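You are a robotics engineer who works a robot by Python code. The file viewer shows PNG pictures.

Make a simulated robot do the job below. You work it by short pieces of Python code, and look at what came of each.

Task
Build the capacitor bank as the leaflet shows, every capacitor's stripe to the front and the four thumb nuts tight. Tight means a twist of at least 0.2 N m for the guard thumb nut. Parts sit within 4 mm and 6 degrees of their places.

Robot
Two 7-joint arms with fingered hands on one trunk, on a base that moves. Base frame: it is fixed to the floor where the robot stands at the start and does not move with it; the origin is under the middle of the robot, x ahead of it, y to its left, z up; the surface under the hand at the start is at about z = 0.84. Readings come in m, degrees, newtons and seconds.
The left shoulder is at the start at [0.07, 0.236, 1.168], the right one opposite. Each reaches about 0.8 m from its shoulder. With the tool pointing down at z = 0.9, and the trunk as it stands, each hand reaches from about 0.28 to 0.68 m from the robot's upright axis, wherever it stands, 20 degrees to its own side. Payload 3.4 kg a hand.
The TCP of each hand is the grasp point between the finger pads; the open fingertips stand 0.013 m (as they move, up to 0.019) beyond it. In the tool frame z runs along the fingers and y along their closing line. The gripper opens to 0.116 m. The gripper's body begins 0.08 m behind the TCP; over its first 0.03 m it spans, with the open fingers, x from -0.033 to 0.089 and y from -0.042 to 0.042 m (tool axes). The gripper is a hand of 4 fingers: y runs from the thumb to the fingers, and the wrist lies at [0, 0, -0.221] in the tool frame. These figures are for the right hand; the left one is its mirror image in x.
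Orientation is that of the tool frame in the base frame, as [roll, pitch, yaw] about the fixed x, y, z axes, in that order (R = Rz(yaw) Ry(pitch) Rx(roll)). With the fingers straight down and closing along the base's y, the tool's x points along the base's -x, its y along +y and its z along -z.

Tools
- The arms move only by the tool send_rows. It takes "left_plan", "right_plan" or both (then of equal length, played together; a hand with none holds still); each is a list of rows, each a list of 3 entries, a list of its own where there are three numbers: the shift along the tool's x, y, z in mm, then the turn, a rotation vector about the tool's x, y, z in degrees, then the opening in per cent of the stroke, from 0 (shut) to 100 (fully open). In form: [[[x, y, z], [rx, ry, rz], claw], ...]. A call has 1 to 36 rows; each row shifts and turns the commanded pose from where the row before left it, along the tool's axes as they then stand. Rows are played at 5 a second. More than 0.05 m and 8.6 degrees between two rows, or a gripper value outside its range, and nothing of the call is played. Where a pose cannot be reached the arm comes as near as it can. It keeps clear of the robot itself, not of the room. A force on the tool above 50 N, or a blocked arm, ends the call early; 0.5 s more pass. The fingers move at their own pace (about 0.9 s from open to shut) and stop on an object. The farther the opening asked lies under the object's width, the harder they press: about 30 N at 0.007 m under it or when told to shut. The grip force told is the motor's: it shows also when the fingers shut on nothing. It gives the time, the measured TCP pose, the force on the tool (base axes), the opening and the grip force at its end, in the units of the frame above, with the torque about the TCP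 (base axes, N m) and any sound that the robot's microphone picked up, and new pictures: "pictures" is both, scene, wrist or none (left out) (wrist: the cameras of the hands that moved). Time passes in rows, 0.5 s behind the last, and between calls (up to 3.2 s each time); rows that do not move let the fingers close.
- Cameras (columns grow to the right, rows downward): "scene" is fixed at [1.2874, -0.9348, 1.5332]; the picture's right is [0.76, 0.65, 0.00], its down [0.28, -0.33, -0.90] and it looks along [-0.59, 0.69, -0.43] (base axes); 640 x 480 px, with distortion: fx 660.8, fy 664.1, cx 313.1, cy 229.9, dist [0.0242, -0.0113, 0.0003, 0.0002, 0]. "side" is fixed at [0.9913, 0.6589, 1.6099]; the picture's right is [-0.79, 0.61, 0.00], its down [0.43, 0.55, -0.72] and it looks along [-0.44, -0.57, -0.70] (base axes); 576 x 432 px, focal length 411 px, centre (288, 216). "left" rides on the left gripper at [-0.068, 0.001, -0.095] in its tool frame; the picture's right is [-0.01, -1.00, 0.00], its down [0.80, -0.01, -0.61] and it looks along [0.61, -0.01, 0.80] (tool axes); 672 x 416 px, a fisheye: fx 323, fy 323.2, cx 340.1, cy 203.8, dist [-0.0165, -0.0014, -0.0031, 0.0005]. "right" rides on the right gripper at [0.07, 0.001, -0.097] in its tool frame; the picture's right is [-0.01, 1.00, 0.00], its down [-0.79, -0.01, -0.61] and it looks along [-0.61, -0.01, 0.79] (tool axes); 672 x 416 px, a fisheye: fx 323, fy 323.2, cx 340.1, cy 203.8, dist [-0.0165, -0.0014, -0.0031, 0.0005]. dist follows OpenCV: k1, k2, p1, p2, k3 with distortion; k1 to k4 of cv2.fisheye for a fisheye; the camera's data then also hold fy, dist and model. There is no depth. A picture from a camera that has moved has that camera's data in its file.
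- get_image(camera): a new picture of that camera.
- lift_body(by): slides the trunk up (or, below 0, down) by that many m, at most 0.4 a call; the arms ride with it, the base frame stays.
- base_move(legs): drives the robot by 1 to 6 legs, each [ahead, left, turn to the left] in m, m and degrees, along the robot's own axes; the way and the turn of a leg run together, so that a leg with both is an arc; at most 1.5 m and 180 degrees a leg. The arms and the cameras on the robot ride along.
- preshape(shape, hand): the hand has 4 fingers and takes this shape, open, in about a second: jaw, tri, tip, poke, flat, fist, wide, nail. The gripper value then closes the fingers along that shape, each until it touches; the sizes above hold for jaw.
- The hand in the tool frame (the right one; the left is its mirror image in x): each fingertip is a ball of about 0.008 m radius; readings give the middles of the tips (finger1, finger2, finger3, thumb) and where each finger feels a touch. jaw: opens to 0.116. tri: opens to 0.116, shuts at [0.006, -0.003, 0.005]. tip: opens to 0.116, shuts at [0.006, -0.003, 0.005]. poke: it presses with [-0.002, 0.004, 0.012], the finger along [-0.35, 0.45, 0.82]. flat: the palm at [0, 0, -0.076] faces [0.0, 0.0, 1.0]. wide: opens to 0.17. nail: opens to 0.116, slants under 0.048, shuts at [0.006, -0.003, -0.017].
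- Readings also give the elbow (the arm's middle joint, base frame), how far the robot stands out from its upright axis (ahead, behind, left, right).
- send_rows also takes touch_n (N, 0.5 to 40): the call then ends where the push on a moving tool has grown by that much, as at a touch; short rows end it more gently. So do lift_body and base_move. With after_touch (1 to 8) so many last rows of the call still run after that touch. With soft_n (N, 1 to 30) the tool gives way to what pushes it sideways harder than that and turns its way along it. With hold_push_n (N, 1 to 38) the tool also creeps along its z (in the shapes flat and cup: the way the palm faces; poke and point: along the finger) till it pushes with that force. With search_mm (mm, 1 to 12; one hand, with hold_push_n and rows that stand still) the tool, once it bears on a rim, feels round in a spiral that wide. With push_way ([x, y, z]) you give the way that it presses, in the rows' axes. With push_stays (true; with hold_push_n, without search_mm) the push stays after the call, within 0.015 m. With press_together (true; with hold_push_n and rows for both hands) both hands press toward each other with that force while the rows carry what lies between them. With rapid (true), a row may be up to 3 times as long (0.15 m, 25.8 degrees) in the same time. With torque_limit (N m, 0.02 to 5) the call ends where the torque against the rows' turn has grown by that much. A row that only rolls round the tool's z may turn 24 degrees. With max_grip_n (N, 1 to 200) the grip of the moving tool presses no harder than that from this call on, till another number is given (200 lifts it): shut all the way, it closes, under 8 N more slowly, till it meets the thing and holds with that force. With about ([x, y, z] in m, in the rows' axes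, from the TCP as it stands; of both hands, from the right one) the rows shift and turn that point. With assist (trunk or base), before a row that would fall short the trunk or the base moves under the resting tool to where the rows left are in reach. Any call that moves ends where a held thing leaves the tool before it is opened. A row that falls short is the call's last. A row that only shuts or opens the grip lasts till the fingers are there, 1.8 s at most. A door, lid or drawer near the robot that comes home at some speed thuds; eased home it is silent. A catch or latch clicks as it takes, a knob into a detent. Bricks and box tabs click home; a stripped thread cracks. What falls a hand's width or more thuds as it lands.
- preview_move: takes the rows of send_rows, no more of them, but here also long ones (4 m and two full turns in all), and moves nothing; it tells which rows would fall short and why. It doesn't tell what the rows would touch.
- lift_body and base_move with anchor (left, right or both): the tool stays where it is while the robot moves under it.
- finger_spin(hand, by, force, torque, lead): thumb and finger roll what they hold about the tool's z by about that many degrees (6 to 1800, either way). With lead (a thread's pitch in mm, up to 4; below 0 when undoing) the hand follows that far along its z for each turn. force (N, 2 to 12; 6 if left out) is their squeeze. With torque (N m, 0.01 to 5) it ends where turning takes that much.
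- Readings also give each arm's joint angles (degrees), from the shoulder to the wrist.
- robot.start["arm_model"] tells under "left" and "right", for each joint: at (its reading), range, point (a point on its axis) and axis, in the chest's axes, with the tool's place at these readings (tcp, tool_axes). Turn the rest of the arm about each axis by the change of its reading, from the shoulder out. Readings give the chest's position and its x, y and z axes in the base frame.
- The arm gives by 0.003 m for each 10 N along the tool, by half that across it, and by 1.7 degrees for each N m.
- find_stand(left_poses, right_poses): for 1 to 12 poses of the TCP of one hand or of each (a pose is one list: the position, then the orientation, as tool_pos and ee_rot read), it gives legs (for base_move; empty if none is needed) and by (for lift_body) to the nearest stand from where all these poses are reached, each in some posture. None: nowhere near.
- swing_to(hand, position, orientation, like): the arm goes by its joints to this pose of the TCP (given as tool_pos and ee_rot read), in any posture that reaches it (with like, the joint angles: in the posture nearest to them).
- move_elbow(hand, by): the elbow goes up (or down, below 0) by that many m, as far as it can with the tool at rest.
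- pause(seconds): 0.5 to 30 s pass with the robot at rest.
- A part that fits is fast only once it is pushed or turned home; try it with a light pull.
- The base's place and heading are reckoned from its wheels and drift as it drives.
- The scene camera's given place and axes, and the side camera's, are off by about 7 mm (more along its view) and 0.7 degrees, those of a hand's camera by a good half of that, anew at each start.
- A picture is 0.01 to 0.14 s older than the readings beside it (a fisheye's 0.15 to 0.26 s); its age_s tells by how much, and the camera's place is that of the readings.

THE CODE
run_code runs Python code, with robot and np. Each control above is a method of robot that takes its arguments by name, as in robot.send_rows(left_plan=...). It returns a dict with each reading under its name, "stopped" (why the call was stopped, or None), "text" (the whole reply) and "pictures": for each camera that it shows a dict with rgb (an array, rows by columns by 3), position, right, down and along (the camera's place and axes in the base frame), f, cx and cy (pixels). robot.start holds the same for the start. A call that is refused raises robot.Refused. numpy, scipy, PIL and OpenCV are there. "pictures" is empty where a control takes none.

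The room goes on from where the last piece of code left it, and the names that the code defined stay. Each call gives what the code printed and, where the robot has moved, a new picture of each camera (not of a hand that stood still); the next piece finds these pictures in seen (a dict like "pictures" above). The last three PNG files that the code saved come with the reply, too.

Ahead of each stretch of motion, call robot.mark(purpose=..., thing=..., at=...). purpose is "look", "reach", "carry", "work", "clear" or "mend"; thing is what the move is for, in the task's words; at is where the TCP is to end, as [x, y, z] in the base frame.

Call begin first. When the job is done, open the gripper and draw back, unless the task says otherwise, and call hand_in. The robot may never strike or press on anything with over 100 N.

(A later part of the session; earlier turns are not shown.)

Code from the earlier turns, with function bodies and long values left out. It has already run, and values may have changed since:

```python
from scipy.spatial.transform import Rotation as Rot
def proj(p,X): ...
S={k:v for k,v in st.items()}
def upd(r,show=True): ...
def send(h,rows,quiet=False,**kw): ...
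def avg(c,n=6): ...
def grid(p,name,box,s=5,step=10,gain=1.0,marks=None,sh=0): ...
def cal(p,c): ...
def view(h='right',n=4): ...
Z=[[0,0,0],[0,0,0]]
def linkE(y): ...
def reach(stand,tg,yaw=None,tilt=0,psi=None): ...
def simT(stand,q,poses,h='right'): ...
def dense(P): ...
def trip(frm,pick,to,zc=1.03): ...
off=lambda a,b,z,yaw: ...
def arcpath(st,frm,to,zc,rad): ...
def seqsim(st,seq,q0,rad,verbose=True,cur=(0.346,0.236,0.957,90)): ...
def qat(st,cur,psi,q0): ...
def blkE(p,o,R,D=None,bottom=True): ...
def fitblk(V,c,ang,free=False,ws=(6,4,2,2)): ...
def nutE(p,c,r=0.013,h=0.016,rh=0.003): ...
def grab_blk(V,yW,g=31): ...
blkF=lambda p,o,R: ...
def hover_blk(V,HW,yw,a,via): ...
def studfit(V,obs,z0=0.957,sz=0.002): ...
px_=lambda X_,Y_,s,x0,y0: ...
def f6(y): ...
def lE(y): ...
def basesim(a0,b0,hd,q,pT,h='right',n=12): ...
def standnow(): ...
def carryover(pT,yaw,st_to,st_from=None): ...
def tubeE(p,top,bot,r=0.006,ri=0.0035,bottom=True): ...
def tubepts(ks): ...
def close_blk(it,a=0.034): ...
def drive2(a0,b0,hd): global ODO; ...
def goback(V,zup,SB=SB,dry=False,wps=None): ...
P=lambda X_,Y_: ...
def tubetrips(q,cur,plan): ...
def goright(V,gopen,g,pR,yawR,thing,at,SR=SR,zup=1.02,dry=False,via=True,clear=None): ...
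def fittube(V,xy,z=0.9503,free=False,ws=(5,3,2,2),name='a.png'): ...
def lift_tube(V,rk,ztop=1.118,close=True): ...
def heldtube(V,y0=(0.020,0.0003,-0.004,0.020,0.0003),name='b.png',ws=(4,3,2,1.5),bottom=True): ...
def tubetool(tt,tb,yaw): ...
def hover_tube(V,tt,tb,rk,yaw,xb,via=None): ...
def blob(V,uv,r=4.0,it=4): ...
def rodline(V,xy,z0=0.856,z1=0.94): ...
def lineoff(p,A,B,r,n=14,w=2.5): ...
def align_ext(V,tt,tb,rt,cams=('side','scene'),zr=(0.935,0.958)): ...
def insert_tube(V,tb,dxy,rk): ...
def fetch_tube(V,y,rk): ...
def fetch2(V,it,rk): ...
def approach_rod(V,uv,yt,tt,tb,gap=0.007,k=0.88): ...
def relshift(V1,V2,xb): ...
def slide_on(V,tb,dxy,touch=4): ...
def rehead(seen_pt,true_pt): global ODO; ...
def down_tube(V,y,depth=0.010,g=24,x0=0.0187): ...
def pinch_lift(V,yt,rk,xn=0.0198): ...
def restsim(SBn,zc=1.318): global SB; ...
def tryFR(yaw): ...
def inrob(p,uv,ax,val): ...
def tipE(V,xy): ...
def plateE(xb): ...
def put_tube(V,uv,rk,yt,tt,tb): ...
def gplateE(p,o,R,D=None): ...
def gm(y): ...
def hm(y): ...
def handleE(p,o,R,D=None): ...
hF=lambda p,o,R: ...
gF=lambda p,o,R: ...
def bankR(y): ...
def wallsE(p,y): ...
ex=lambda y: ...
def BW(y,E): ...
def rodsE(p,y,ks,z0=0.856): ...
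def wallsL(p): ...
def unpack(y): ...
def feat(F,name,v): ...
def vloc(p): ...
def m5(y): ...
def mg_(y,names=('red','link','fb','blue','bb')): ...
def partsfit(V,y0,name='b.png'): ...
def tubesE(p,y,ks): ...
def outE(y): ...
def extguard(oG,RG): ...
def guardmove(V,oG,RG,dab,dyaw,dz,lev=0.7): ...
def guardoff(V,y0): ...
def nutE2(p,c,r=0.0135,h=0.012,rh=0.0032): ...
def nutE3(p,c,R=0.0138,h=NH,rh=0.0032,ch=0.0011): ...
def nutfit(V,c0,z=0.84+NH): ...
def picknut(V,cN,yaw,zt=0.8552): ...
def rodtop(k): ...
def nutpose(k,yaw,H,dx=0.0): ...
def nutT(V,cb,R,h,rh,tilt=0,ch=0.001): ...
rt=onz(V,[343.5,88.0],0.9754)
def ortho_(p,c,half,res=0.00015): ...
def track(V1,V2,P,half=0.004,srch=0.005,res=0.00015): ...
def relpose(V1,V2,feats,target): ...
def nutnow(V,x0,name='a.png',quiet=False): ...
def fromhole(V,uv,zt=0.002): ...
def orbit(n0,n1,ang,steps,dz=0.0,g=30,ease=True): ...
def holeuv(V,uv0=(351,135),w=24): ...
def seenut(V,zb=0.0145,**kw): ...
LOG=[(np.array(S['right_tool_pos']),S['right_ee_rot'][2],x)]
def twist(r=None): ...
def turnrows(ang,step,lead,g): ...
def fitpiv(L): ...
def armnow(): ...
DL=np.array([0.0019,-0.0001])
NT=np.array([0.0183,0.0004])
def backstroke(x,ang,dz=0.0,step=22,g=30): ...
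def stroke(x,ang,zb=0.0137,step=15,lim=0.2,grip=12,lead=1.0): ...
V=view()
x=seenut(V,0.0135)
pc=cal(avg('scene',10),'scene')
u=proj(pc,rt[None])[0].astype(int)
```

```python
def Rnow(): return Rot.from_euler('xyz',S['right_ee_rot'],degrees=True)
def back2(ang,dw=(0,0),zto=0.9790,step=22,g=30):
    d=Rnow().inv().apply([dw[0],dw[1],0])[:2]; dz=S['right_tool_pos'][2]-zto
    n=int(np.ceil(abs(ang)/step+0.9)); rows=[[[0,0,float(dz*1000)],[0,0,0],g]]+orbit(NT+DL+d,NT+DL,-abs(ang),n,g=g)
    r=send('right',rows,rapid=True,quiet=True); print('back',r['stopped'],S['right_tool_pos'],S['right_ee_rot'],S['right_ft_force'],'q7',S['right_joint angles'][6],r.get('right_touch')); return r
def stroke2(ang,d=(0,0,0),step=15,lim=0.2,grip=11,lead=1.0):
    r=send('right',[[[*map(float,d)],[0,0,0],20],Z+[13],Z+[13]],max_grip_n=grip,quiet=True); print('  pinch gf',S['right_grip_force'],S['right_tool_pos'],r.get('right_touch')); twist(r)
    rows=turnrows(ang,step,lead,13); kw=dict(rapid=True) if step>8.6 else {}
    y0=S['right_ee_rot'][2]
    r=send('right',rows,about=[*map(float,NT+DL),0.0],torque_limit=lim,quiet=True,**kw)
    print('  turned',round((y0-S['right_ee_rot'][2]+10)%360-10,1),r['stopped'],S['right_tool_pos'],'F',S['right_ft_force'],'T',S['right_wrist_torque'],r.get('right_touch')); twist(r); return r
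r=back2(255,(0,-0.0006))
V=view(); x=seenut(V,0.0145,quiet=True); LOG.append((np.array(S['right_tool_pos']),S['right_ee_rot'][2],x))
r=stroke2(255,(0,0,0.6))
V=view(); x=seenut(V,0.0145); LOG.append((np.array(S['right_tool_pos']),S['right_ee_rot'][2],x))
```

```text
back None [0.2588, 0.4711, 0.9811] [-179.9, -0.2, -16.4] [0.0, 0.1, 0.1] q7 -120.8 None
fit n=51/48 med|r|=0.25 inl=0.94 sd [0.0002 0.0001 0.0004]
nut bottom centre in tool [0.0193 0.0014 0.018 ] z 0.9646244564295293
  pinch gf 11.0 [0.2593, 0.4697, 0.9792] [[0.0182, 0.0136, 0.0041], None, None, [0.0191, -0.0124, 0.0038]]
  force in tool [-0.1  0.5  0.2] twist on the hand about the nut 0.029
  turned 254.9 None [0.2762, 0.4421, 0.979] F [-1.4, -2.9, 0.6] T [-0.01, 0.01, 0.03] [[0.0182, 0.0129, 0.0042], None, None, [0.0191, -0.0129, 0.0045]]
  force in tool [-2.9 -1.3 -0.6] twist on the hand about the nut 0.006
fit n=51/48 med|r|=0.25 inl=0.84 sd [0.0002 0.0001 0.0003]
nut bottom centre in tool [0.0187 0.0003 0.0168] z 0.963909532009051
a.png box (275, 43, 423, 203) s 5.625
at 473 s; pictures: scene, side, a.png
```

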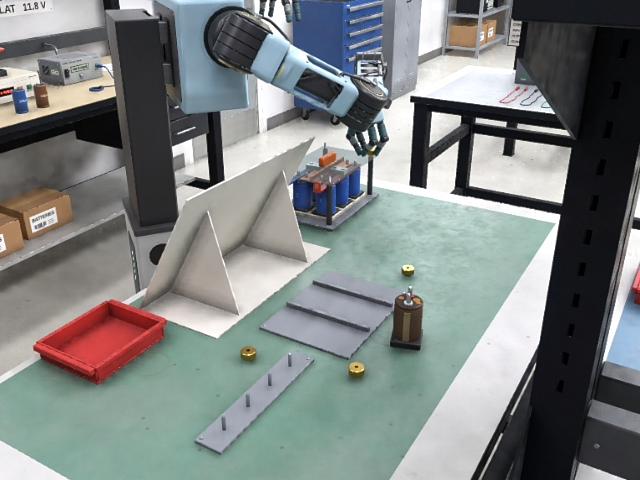

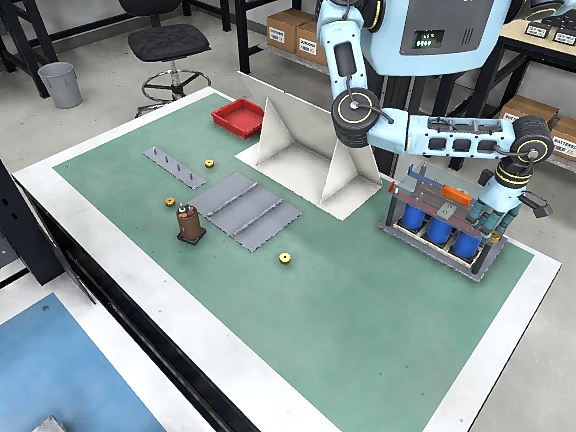

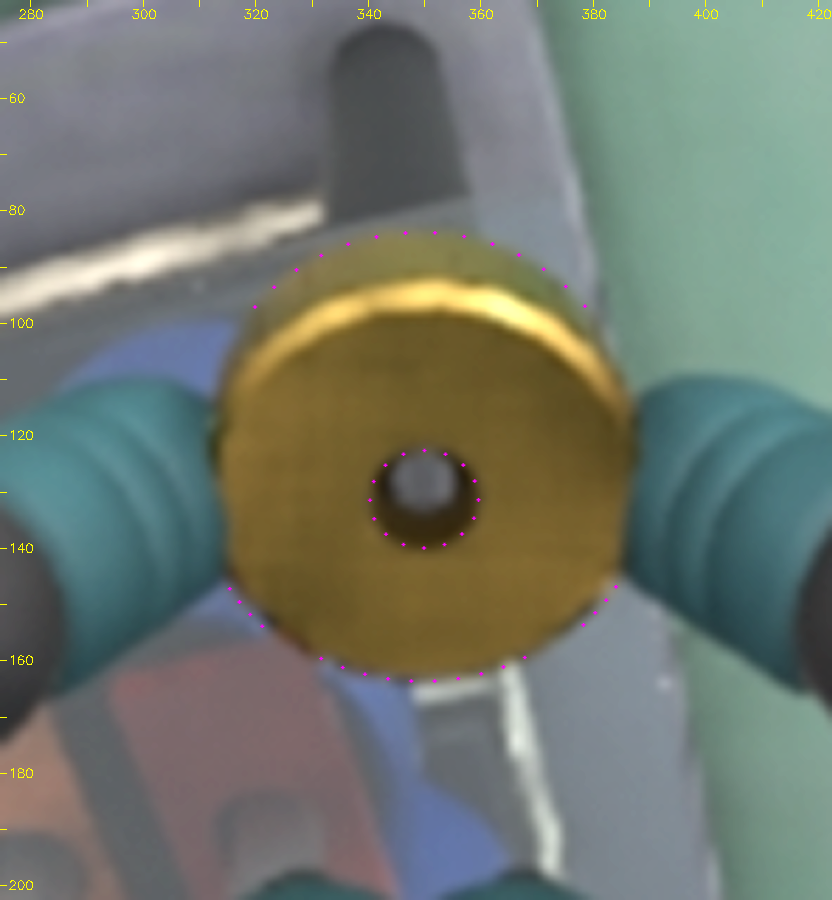

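```python
r=back2(255,(0,-0.0002),zto=S['right_tool_pos'][2])
V=view(); x=seenut(V,0.016,quiet=True); LOG.append((np.array(S['right_tool_pos']),S['right_ee_rot'][2],x))
r=stroke2(255,(0,0,1.0),lim=0.15)
V=view(); x=seenut(V,0.0155); LOG.append((np.array(S['right_tool_pos']),S['right_ee_rot'][2],x))
```

```text
back None [0.2593, 0.4701, 0.9809] [179.8, -0.1, -16.1] [0.1, 1.0, 0.6] q7 -121.2 None
fit n=51/48 med|r|=0.24 inl=0.92 sd [0.0001 0.0001 0.0004]
nut bottom centre in tool [0.0195 0.0012 0.0188] z 0.9640246295216464
  pinch gf 10.1 [0.2576, 0.4699, 0.979] [[0.0203, 0.0133, 0.0035], None, None, [0.0198, -0.0126, 0.0034]]
  force in tool [-1.2 -0.1  0.3] twist on the hand about the nut 0.019
  turned 255.2 None [0.2763, 0.4392, 0.9791] F [0.8, -6.0, 1.3] T [0.01, -0.03, 0.11] [[0.0198, 0.0126, 0.0038], None, None, [0.0188, -0.0117, 0.0045]]
  force in tool [-6.   0.9 -1.3] twist on the hand about the nut 0.127
fit n=47/48 med|r|=0.19 inl=0.96 sd [0.0001 0.0001 0.0004]
nut bottom centre in tool [0.0214 0.001  0.0165] z 0.9632366838385302
a.png box (276, 37, 426, 197) s 5.625
at 483 s; pictures: scene, side, a.png
```

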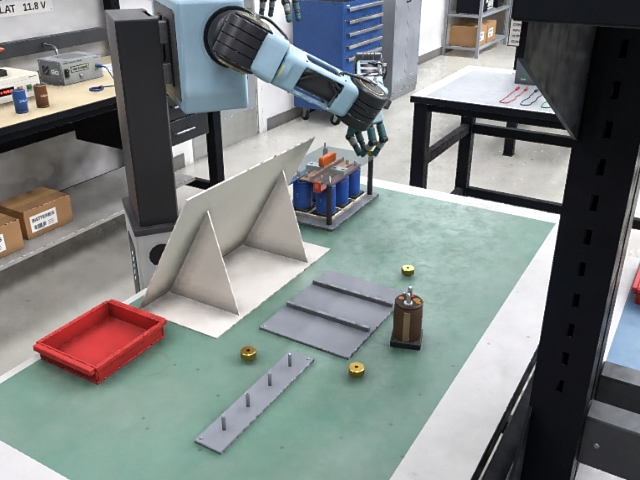

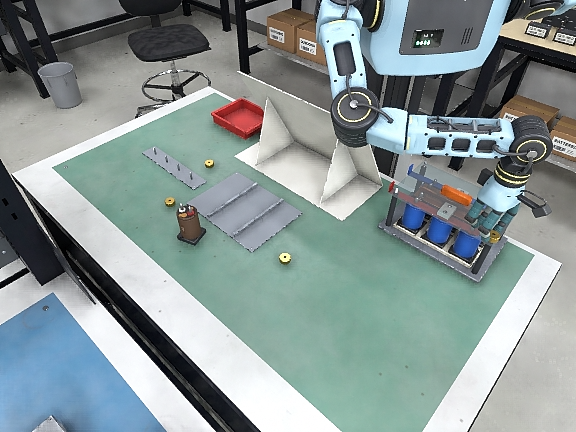

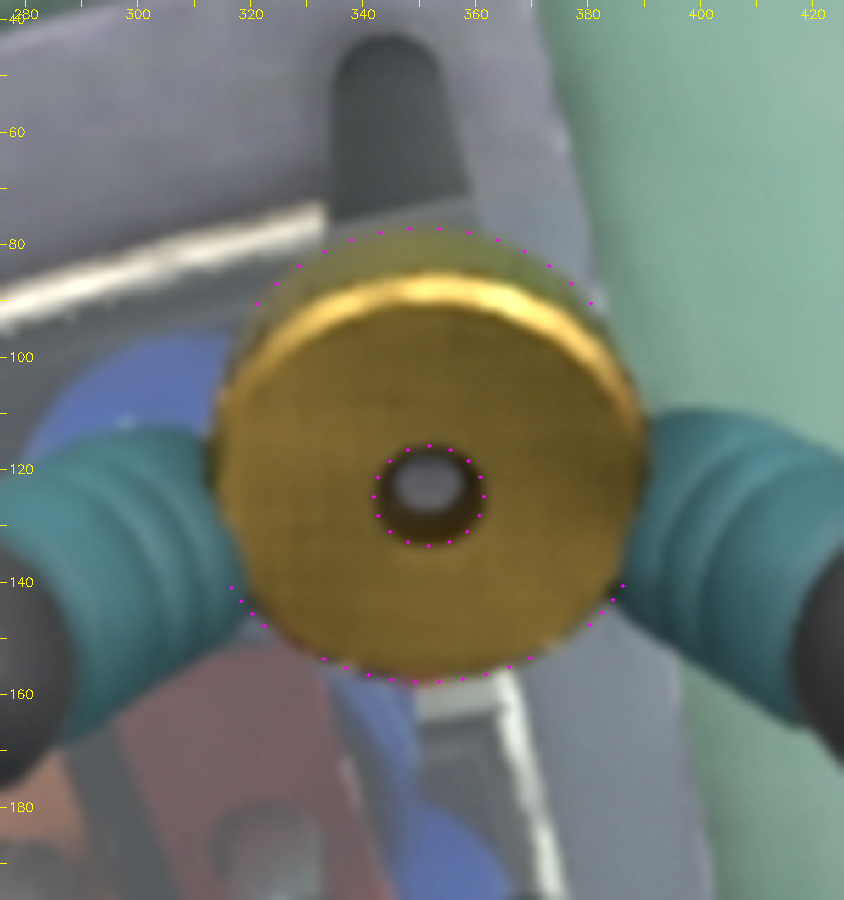

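```python
r=back2(100,(0,0),zto=S['right_tool_pos'][2])
V=view(); x=seenut(V,0.017,quiet=True); LOG.append((np.array(S['right_tool_pos']),S['right_ee_rot'][2],x))
d=np.r_[(x[:2]-NT)*0.6,min(max(S['right_tool_pos'][2]-0.9780,0),0.002)*0.8]*1000; print(d)
r=send('right',[[[*map(float,d)],[0,0,0],22],Z+[10],Z+[10],Z+[10]],max_grip_n=22); print(S['right_fingertips'],r.get('right_touch')); twist(r)
V=view(); x=seenut(V,0.0155)
```

```text
back None [0.2974, 0.4651, 0.9807] [-179.7, 0.1, -171.4] [0.4, -0.2, -0.5] q7 29.0 None
fit n=51/48 med|r|=0.18 inl=0.94 sd [0.0001 0.0001 0.0003]
nut bottom centre in tool [0.0183 0.0002 0.0189] z 0.9619967776387148
[-0.0146 -0.1469  1.6   ]
t 487.7 stopped None
right pos [0.2991, 0.4658, 0.9786] rot [-179.8, 0.1, -171.5] F [1.5, -0.3, 0.1] T [0.04, 0.0, 0.04] w 0.0202 gf 22.4 q [67.8, 10.0, -80.4, 74.0, 67.4, -89.2, 29.0] elb [0.4614, 0.208, 1.2165]
  > right joints allow a turn about the tool's z of: [150.0, -200.0]
[[0.0194, 0.0177, 0.0039], [-0.0195, 0.0032, 0.0], [-0.0191, -0.0066, 0.0011], [0.0193, -0.0181, 0.0038]] [[0.0191, 0.0132, 0.0041], None, None, [0.0188, -0.0127, 0.0029]]
  force in tool [-0.8  0.1 -0.3] twist on the hand about the nut 0.042
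fit n=51/48 med|r|=0.17 inl=0.84 sd [0.0001 0.0001 0.0003]
nut bottom centre in tool [0.0184 0.0001 0.0169] z 0.963077850697392
a.png box (274, 44, 423, 204) s 5.625
at 488 s; pictures: scene, right, side, a.png
```

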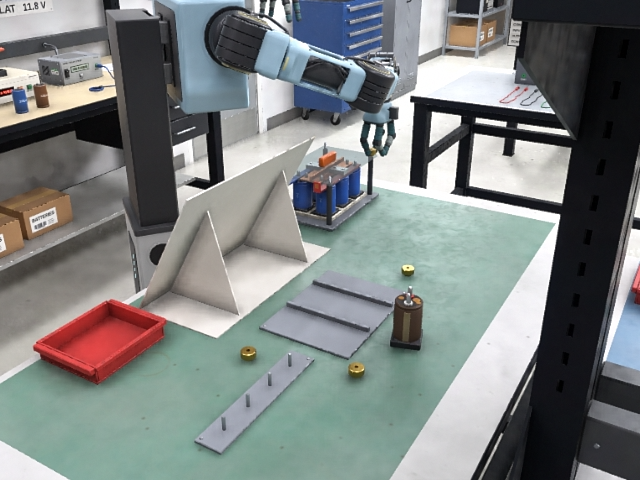

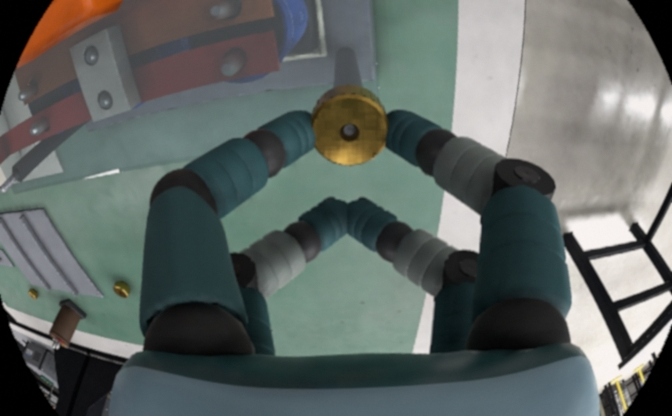

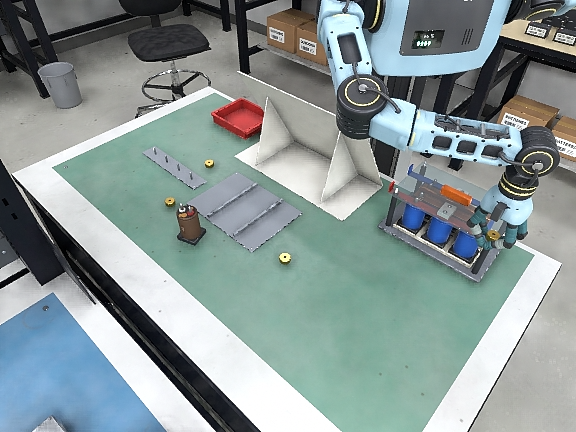

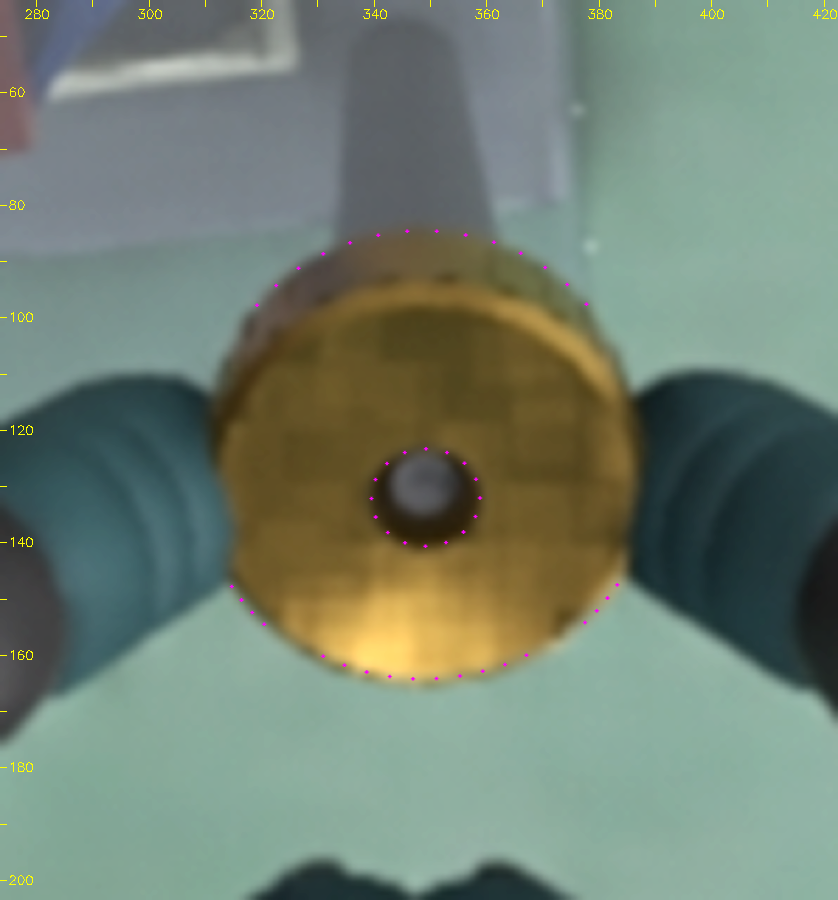

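```python
y0=S['right_ee_rot'][2]
r=send('right',[[[0,0,0.02],[0,0,4.0],10]]*16,about=[*map(float,NT+DL),0.0],torque_limit=0.28); print('turned',round((y0-S['right_ee_rot'][2]+10)%360-10,1),S['right_fingertips'],r.get('right_touch')); twist(r)
V=view(); x=seenut(V,0.0165)
```

```text
t 492.6 stopped None
right pos [0.2938, 0.4404, 0.977] rot [180.0, 0.5, 124.7] F [12.7, -15.5, 1.9] T [0.04, -0.01, 0.2] w 0.0176 gf 21.7 q [62.3, 11.8, -75.6, 80.6, 61.9, -93.6, 95.0] elb [0.4701, 0.1898, 1.1958]
  > right joints allow a turn about the tool's z of: [100.0, -270.0]
turned 63.8 [[0.0189, 0.0159, 0.0025], [-0.0195, 0.0032, 0.0], [-0.0191, -0.0066, 0.0011], [0.0162, -0.0152, 0.0031]] [[0.0199, 0.0114, 0.0033], None, None, [0.0207, -0.0109, 0.0032]]
  force in tool [-20.    1.6  -1.7] twist on the hand about the nut 0.230
fit n=45/48 med|r|=0.50 inl=0.58 sd [0.0002 0.0001 0.0005]
nut bottom centre in tool [ 0.0209 -0.0008  0.0239] z 0.9547830162313706
a.png box (273, 33, 419, 189) s 5.769230769230769
at 493 s; pictures: scene, right, left, side, a.png
```

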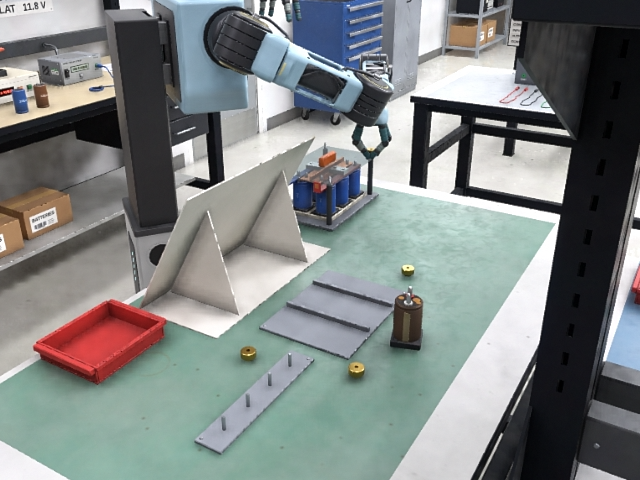

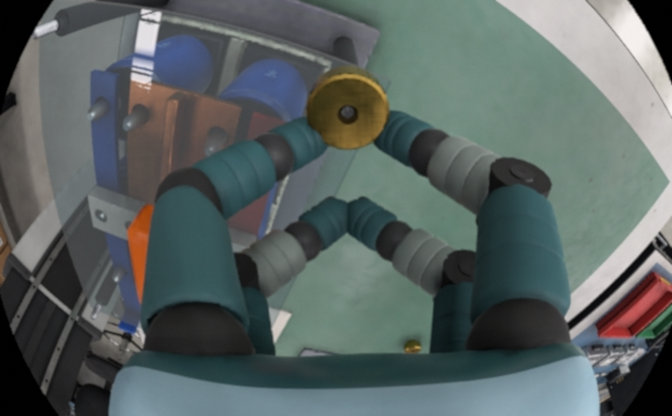

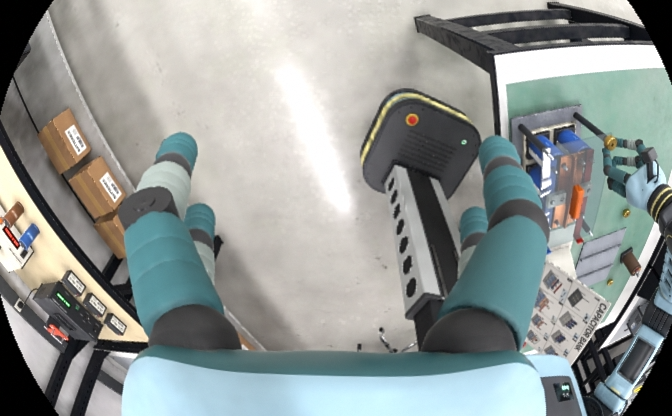

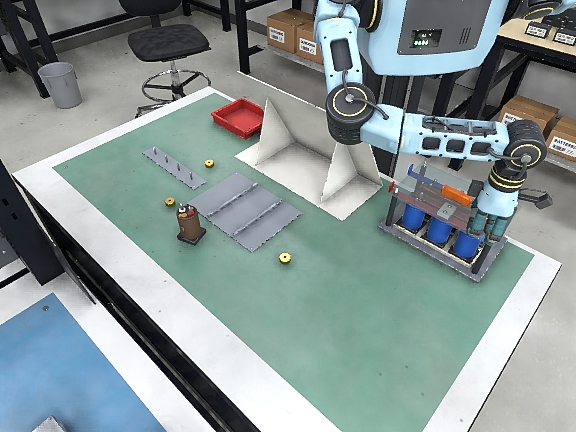

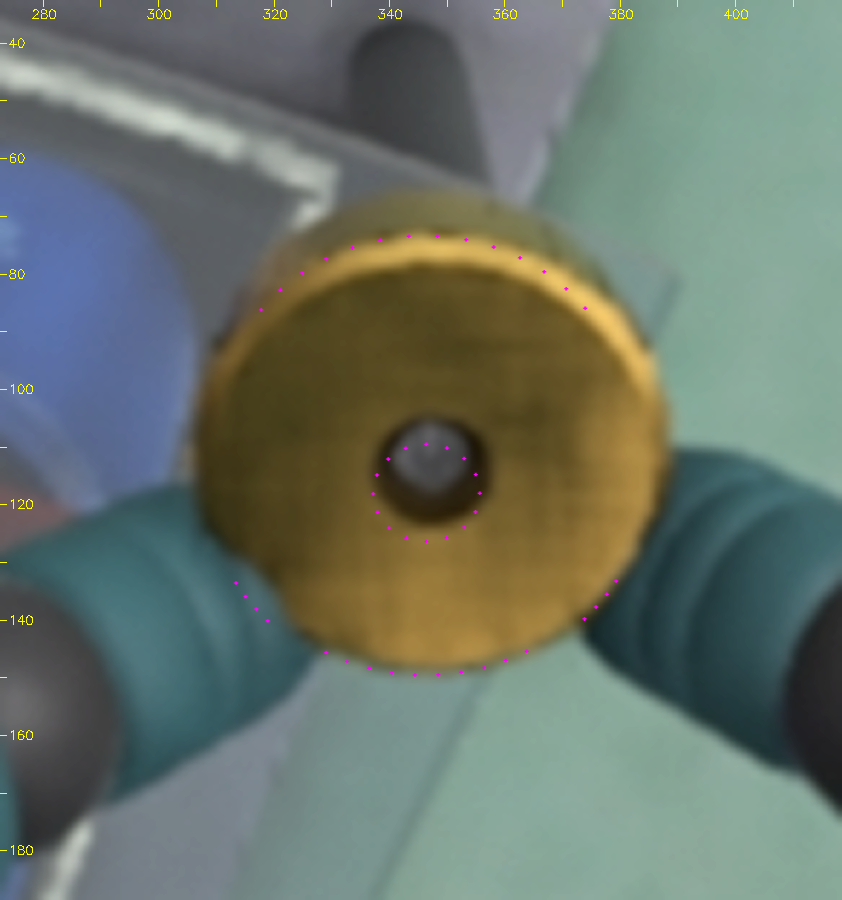

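```python
print(S['robot x, y, heading'],S['chest position'])
r=send('right',[[[0,0,-1.0],[0,0,0],20],[[0,0,0],[0,0,0],28]]); print(S['right_fingertips'],r.get('right_touch'),S['robot x, y, heading'],S['chest position'])
V=view(); x=seenut(V,0.017); LOG.append((np.array(S['right_tool_pos']),S['right_ee_rot'][2],x)); s_=fitpiv(LOG)
```

```text
[0.0916, 0.0177, 64.8] [0.0958, 0.0163, 1.3169]
t 494.9 stopped None
right pos [0.2887, 0.4459, 0.9771] rot [179.9, 0.0, 124.5] F [0.5, -1.3, 0.3] T [0.02, 0.03, 0.01] w 0.0319 gf 0.1 q [62.3, 11.8, -75.3, 81.2, 61.6, -93.2, 95.7] elb [0.4701, 0.1898, 1.1958]
  > right joints allow a turn about the tool's z of: [100.0, -270.0]
[[0.0191, 0.0245, 0.0053], [-0.0202, 0.0236, 0.0046], [-0.0184, -0.0246, 0.0051], [0.0187, -0.0251, 0.0045]] None [0.0916, 0.0178, 64.8] [0.0925, 0.0223, 1.3172]
fit n=51/48 med|r|=0.24 inl=0.92 sd [0.0001 0.0001 0.0003]
nut bottom centre in tool [0.0175 0.0015 0.0171] z 0.962388708038644
a.png box (278, 46, 426, 205) s 5.660377358490566
axis [0.2783 0.4628] delta [0.0017 0.0002] res mm [ 0.7  0.3  0.7 -0.3 -0.5  0.1 -0.1  0.4 -1.1  0.2 -0.1 -0.5  0.6 -0.6 -0.2 -0.9  1.   0.4 -0.9 -0.1  0.2  0.6  0.7  0.3 -1.   0.1]
at 495 s; pictures: scene, right, left, side, a.png
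```

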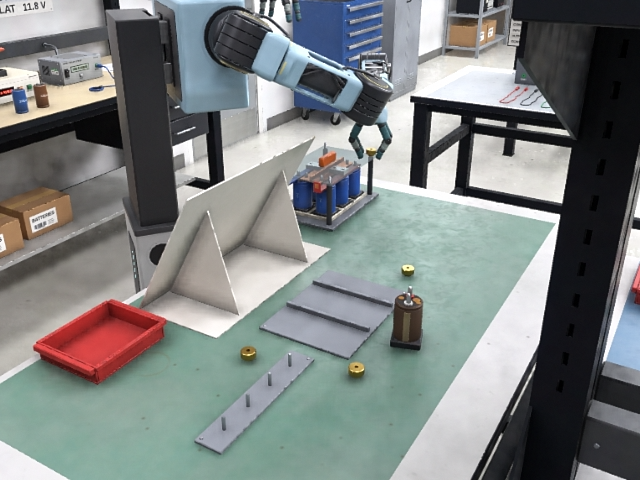

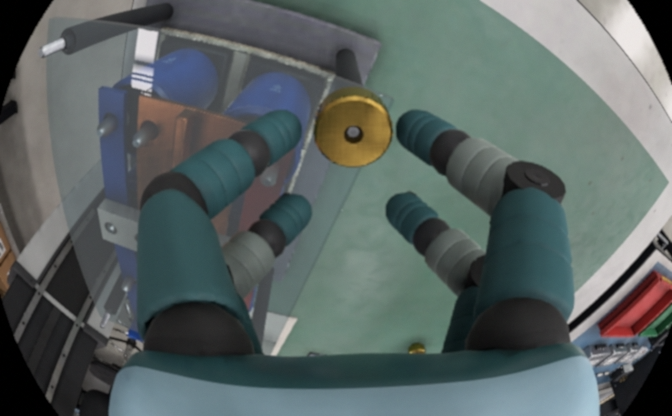

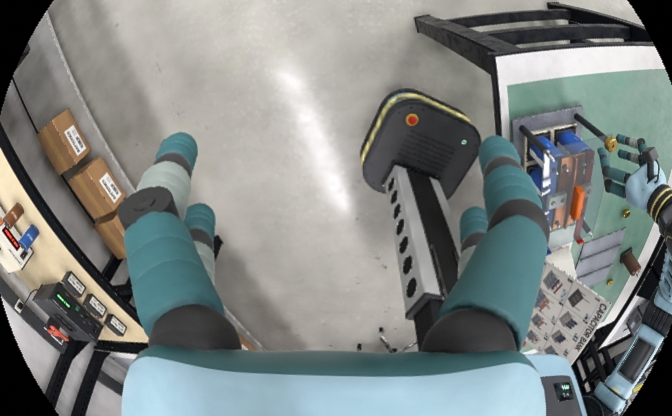

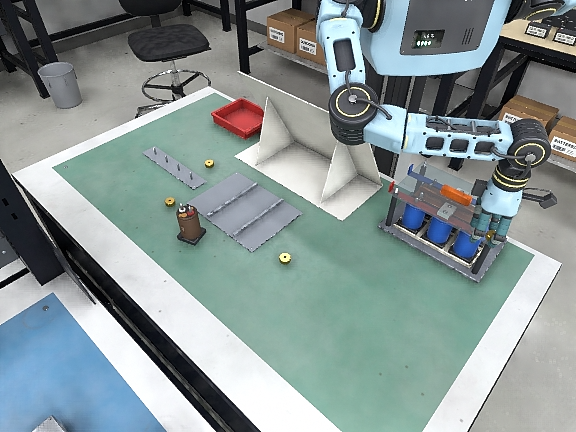

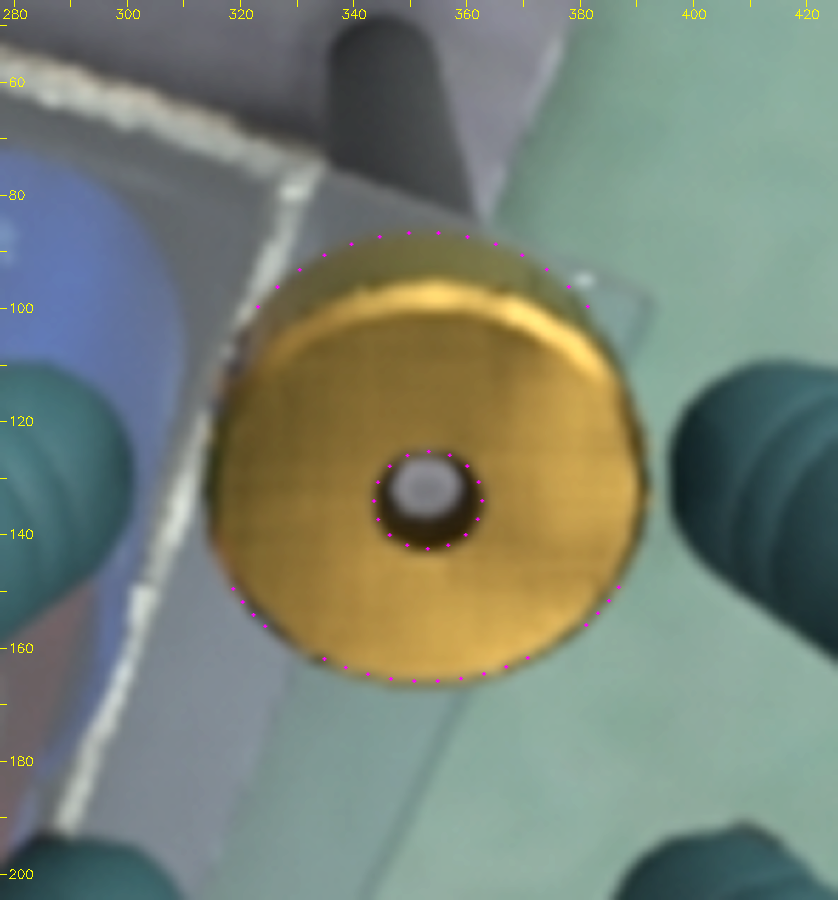

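```python
r=send('right',[[[0.0,0.9,1.2],[0,0,0],22],Z+[0],Z+[0],Z+[0]],max_grip_n=40); print(S['right_fingertips'],r.get('right_touch')); twist(r)
V=view(); x=seenut(V,0.016)
```

```text
t 496.5 stopped None
right pos [0.2893, 0.4472, 0.9768] rot [179.9, 0.0, 124.5] F [0.3, 0.0, 0.2] T [0.0, 0.02, -0.03] w 0.0167 gf 27.0 q [62.2, 11.7, -75.4, 80.9, 61.5, -93.1, 95.5] elb [0.4634, 0.1944, 1.1972]
  > right joints allow a turn about the tool's z of: [100.0, -270.0]
[[0.0189, 0.0213, 0.0049], [-0.0189, 0.006, 0.0052], [-0.0188, -0.0069, 0.0049], [0.0188, -0.0212, 0.0041]] [[0.02, 0.0136, 0.0052], None, None, None]
  force in tool [-0.4 -0.2 -0.9] twist on the hand about the nut -0.033
fit n=51/48 med|r|=0.21 inl=0.80 sd [0.0002 0.0001 0.0003]
nut bottom centre in tool [0.0181 0.0006 0.0153] z 0.962500132179267
a.png box (275, 46, 425, 207) s 5.590062111801243
at 497 s; pictures: scene, right, side, a.png
```

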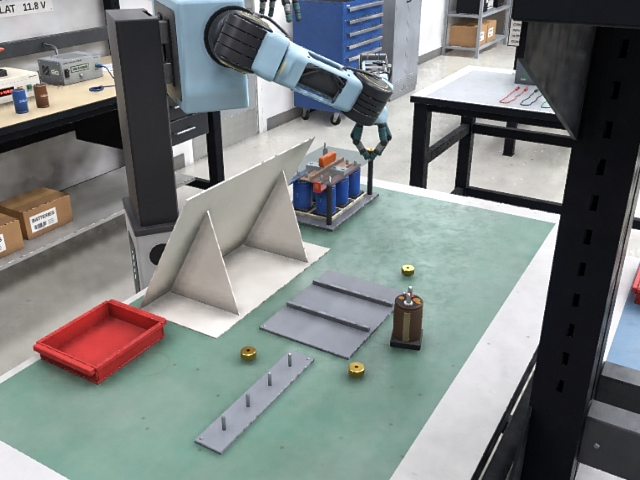

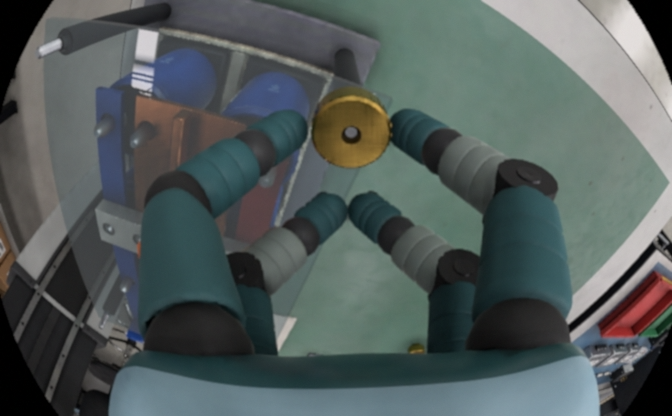

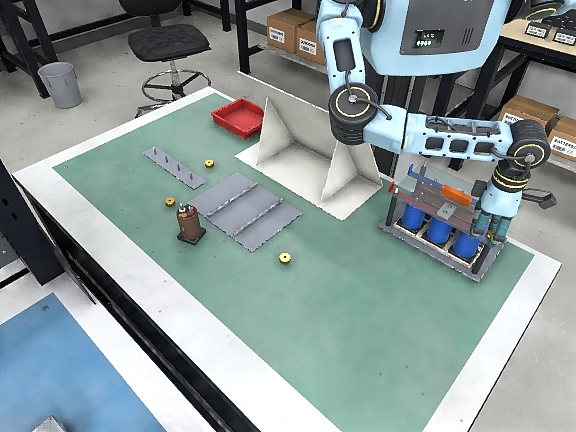

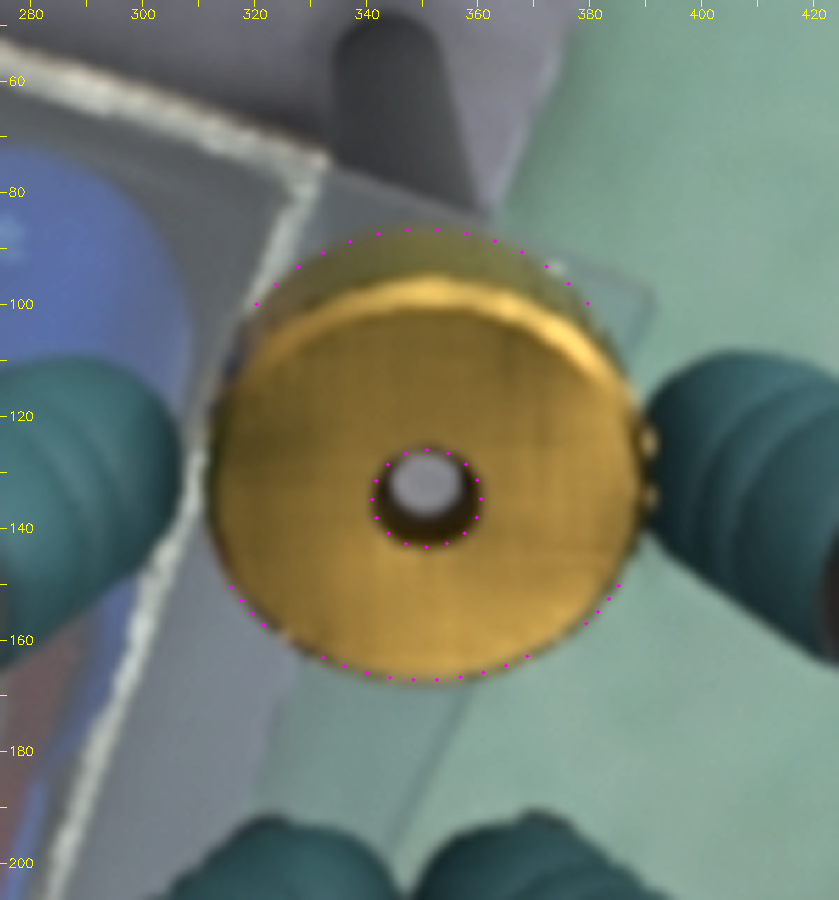

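```python
r=send('right',[Z+[0]]*4); print(S['right_fingertips'],r.get('right_touch')); twist(r)
V=view(); x=seenut(V,0.0155)
```

```text
t 497.5 stopped None
right pos [0.2908, 0.4452, 0.9763] rot [179.7, 0.1, 124.4] F [2.2, -1.9, 1.0] T [0.01, -0.1, 0.0] w 0.0169 gf 29.6 q [62.1, 11.7, -75.5, 80.9, 61.4, -93.1, 95.6] elb [0.4634, 0.1944, 1.1972]
  > right joints allow a turn about the tool's z of: [100.0, -270.0]
[[0.0188, 0.0171, 0.0035], [-0.0186, 0.0044, 0.0043], [-0.0196, -0.0046, 0.0037], [0.0199, -0.0179, 0.0036]] [[0.0197, 0.0127, 0.0038], None, None, [0.0194, -0.0132, 0.002]]
  force in tool [-2.9  0.2 -0. ] twist on the hand about the nut 0.004
fit n=51/48 med|r|=0.23 inl=0.90 sd [0.0001 0.0001 0.0003]
nut bottom centre in tool [ 0.0193 -0.      0.0145] z 0.9622566921524076
a.png box (273, 44, 423, 205) s 5.590062111801243
at 498 s; pictures: scene, side, a.png
```

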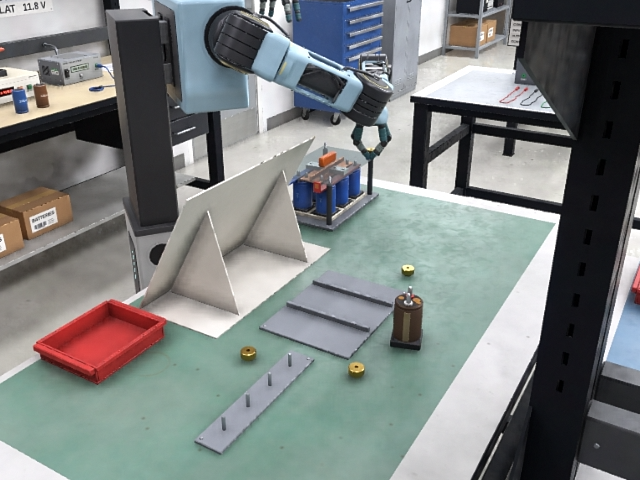

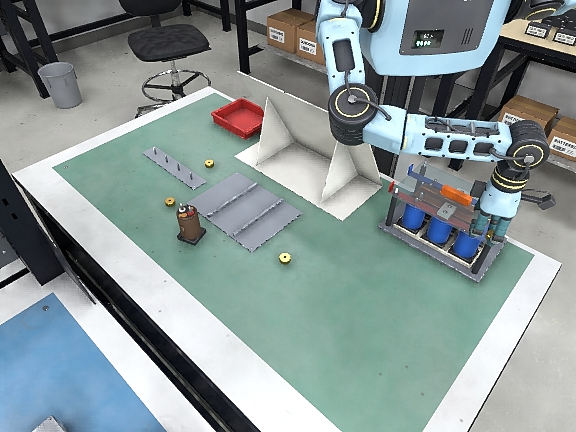

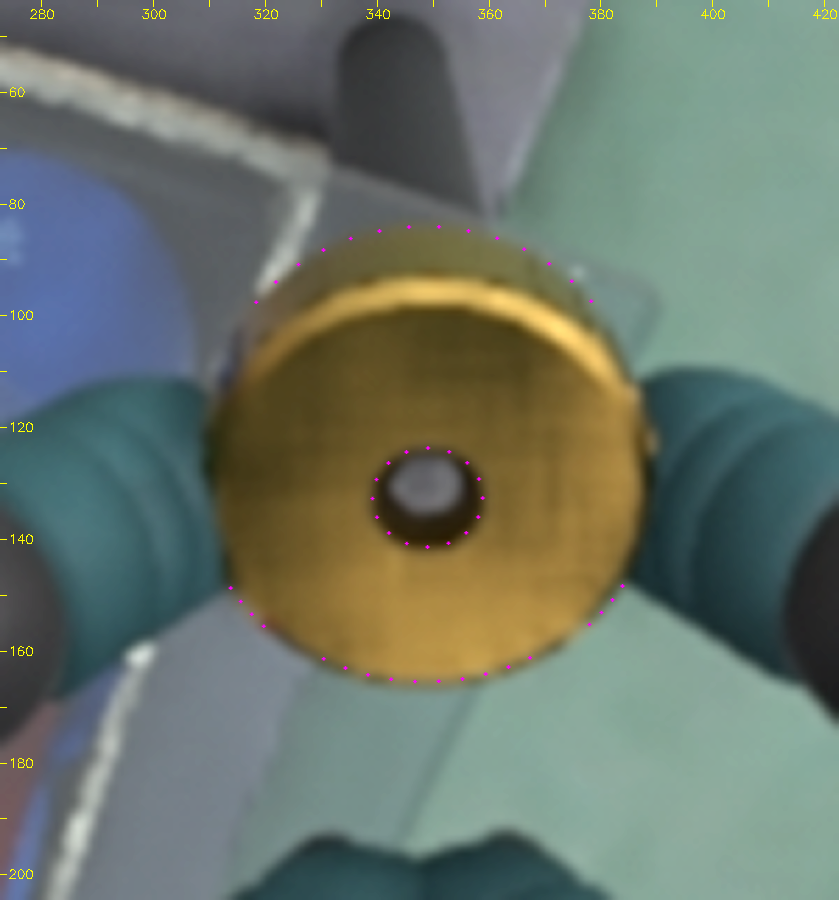

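```python
y0=S['right_ee_rot'][2]
r=send('right',[[[0.5,0,0],[0,0,3.0],0]]*2+[[[0,0,0],[0,0,3.0],0]]*6,about=[*map(float,NT+DL),0.0],torque_limit=0.28); print('turned',round((y0-S['right_ee_rot'][2]+10)%360-10,1),S['right_fingertips'],r.get('right_touch')); twist(r)
V=view(); x=seenut(V,0.015)
```

```text
t 500.3 stopped None
right pos [0.2817, 0.4435, 0.9765] rot [-180.0, 0.1, 100.9] F [2.2, 1.4, 0.4] T [-0.01, -0.03, 0.2] w 0.0169 gf 30.1 q [59.3, 10.3, -72.2, 81.2, 58.2, -95.5, 118.8] elb [0.4569, 0.1911, 1.183]
  > right joints allow a turn about the tool's z of: [80.0, -290.0]
turned 23.5 [[0.0188, 0.0171, 0.0035], [-0.0186, 0.0044, 0.0043], [-0.0196, -0.0046, 0.0037], [0.0181, -0.0179, 0.0024]] [[0.0181, 0.0126, 0.0037], None, None, [0.0184, -0.0129, 0.0021]]
  force in tool [ 1.   2.4 -0.4] twist on the hand about the nut 0.245
fit n=51/48 med|r|=0.22 inl=0.98 sd [0.0001 0.0001 0.0003]
nut bottom centre in tool [ 0.0173 -0.0001  0.0144] z 0.9620832193956357
a.png box (273, 49, 423, 210) s 5.590062111801243
at 500 s; pictures: scene, right, side, a.png
```

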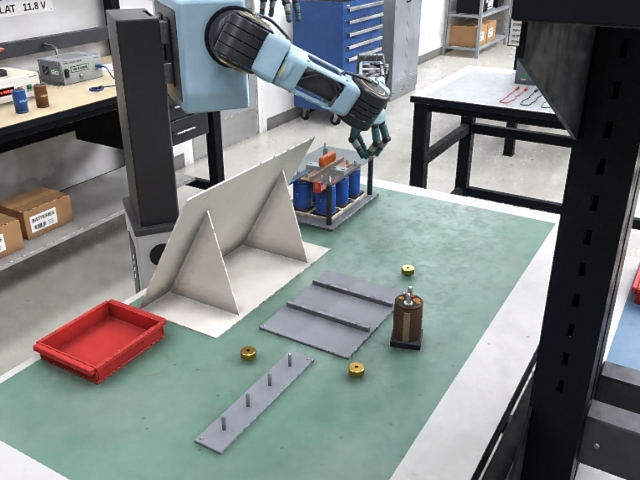

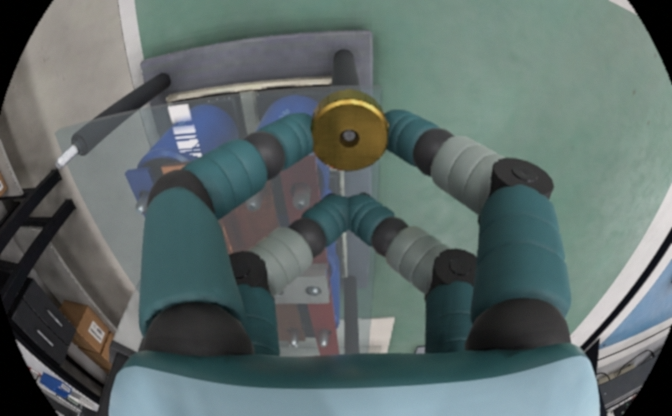

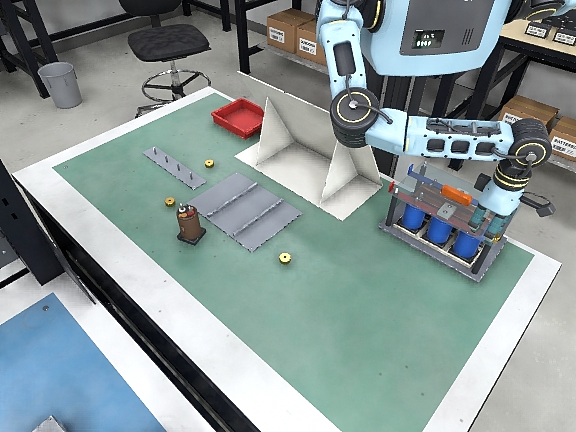

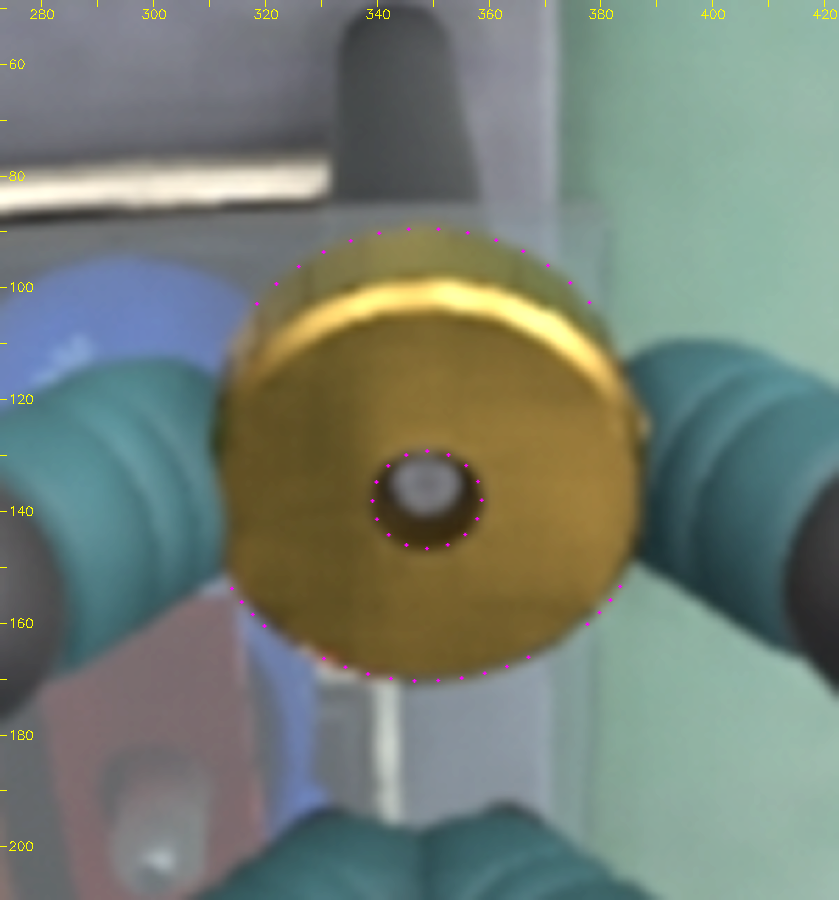

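```python
ts=[]
for i in range(4):
    r=robot.pause(seconds=0.5); upd(r,False); ts.append(twist(r))
print(np.mean(ts),r['text'])
```

```text
force in tool [1.4 2.3 0.2] twist on the hand about the nut 0.252
  force in tool [1.1 2.6 0.3] twist on the hand about the nut 0.228
  force in tool [ 1.2  2.8 -0.1] twist on the hand about the nut 0.231
  force in tool [1.2 2.5 0. ] twist on the hand about the nut 0.246
0.2391526123261401 t: 502.4
left_tool_pos: [-0.1924, 0.5917, 1.2676]
left_ee_rot: [180.0, 0.0, -95.0]
left_ft_force: [0.0, 0.1, 0.7]
left_mean force: [-0.17, 0.13, -0.16]
left_wrist_torque: [0.01, -0.03, 0.0]
left_grip_width: 0.116
left_grip_force: 0.0
left_shape: jaw
left_fingertips: [[-0.0193, 0.0657, 0.0051], [0.0185, 0.0665, 0.0047], [0.0191, -0.0662, 0.0055], [-0.019, -0.0661, 0.0053]]
left_joint angles: [131.3, 82.2, -104.6, 88.9, -85.0, 116.3, -63.0]
left_elbow: [-0.3124, 0.3398, 1.3539]
right_tool_pos: [0.2816, 0.4434, 0.9765]
right_ee_rot: [-180.0, 0.1, 100.9]
right_ft_force: [2.7, 2.1, 0.3]
right_mean force: [2.22, 1.68, -0.05]
right_wrist_torque: [-0.03, -0.04, 0.2]
right_grip_width: 0.0169
right_grip_force: 29.8
right_shape: tip
right_fingertips: [[0.0188, 0.0171, 0.0035], [-0.0186, 0.0044, 0.0043], [-0.0196, -0.0046, 0.0037], [0.0181, -0.0179, 0.0024]]
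right_touch: [[0.0179, 0.0134, 0.0037], -, -, [0.0174, -0.0129, 0.0028]]
right_joint angles: [59.3, 10.3, -72.2, 81.2, 58.2, -95.5, 118.9]
right_elbow: [0.4569, 0.1911, 1.183]
trunk travel left (down, up): [-0.823, 0.117]
robot x, y, heading: [0.0916, 0.0178, 64.8]
stands out: [0.55, 0.263, 0.581, 0.325]
chest position: [0.0928, 0.023, 1.3162]
chest axes: [[0.4203, 0.9074, -0.0032], [-0.9074, 0.4203, -0.0014], [0.0, 0.0035, 1.0]]
at 502 s; pictures: scene, side
```

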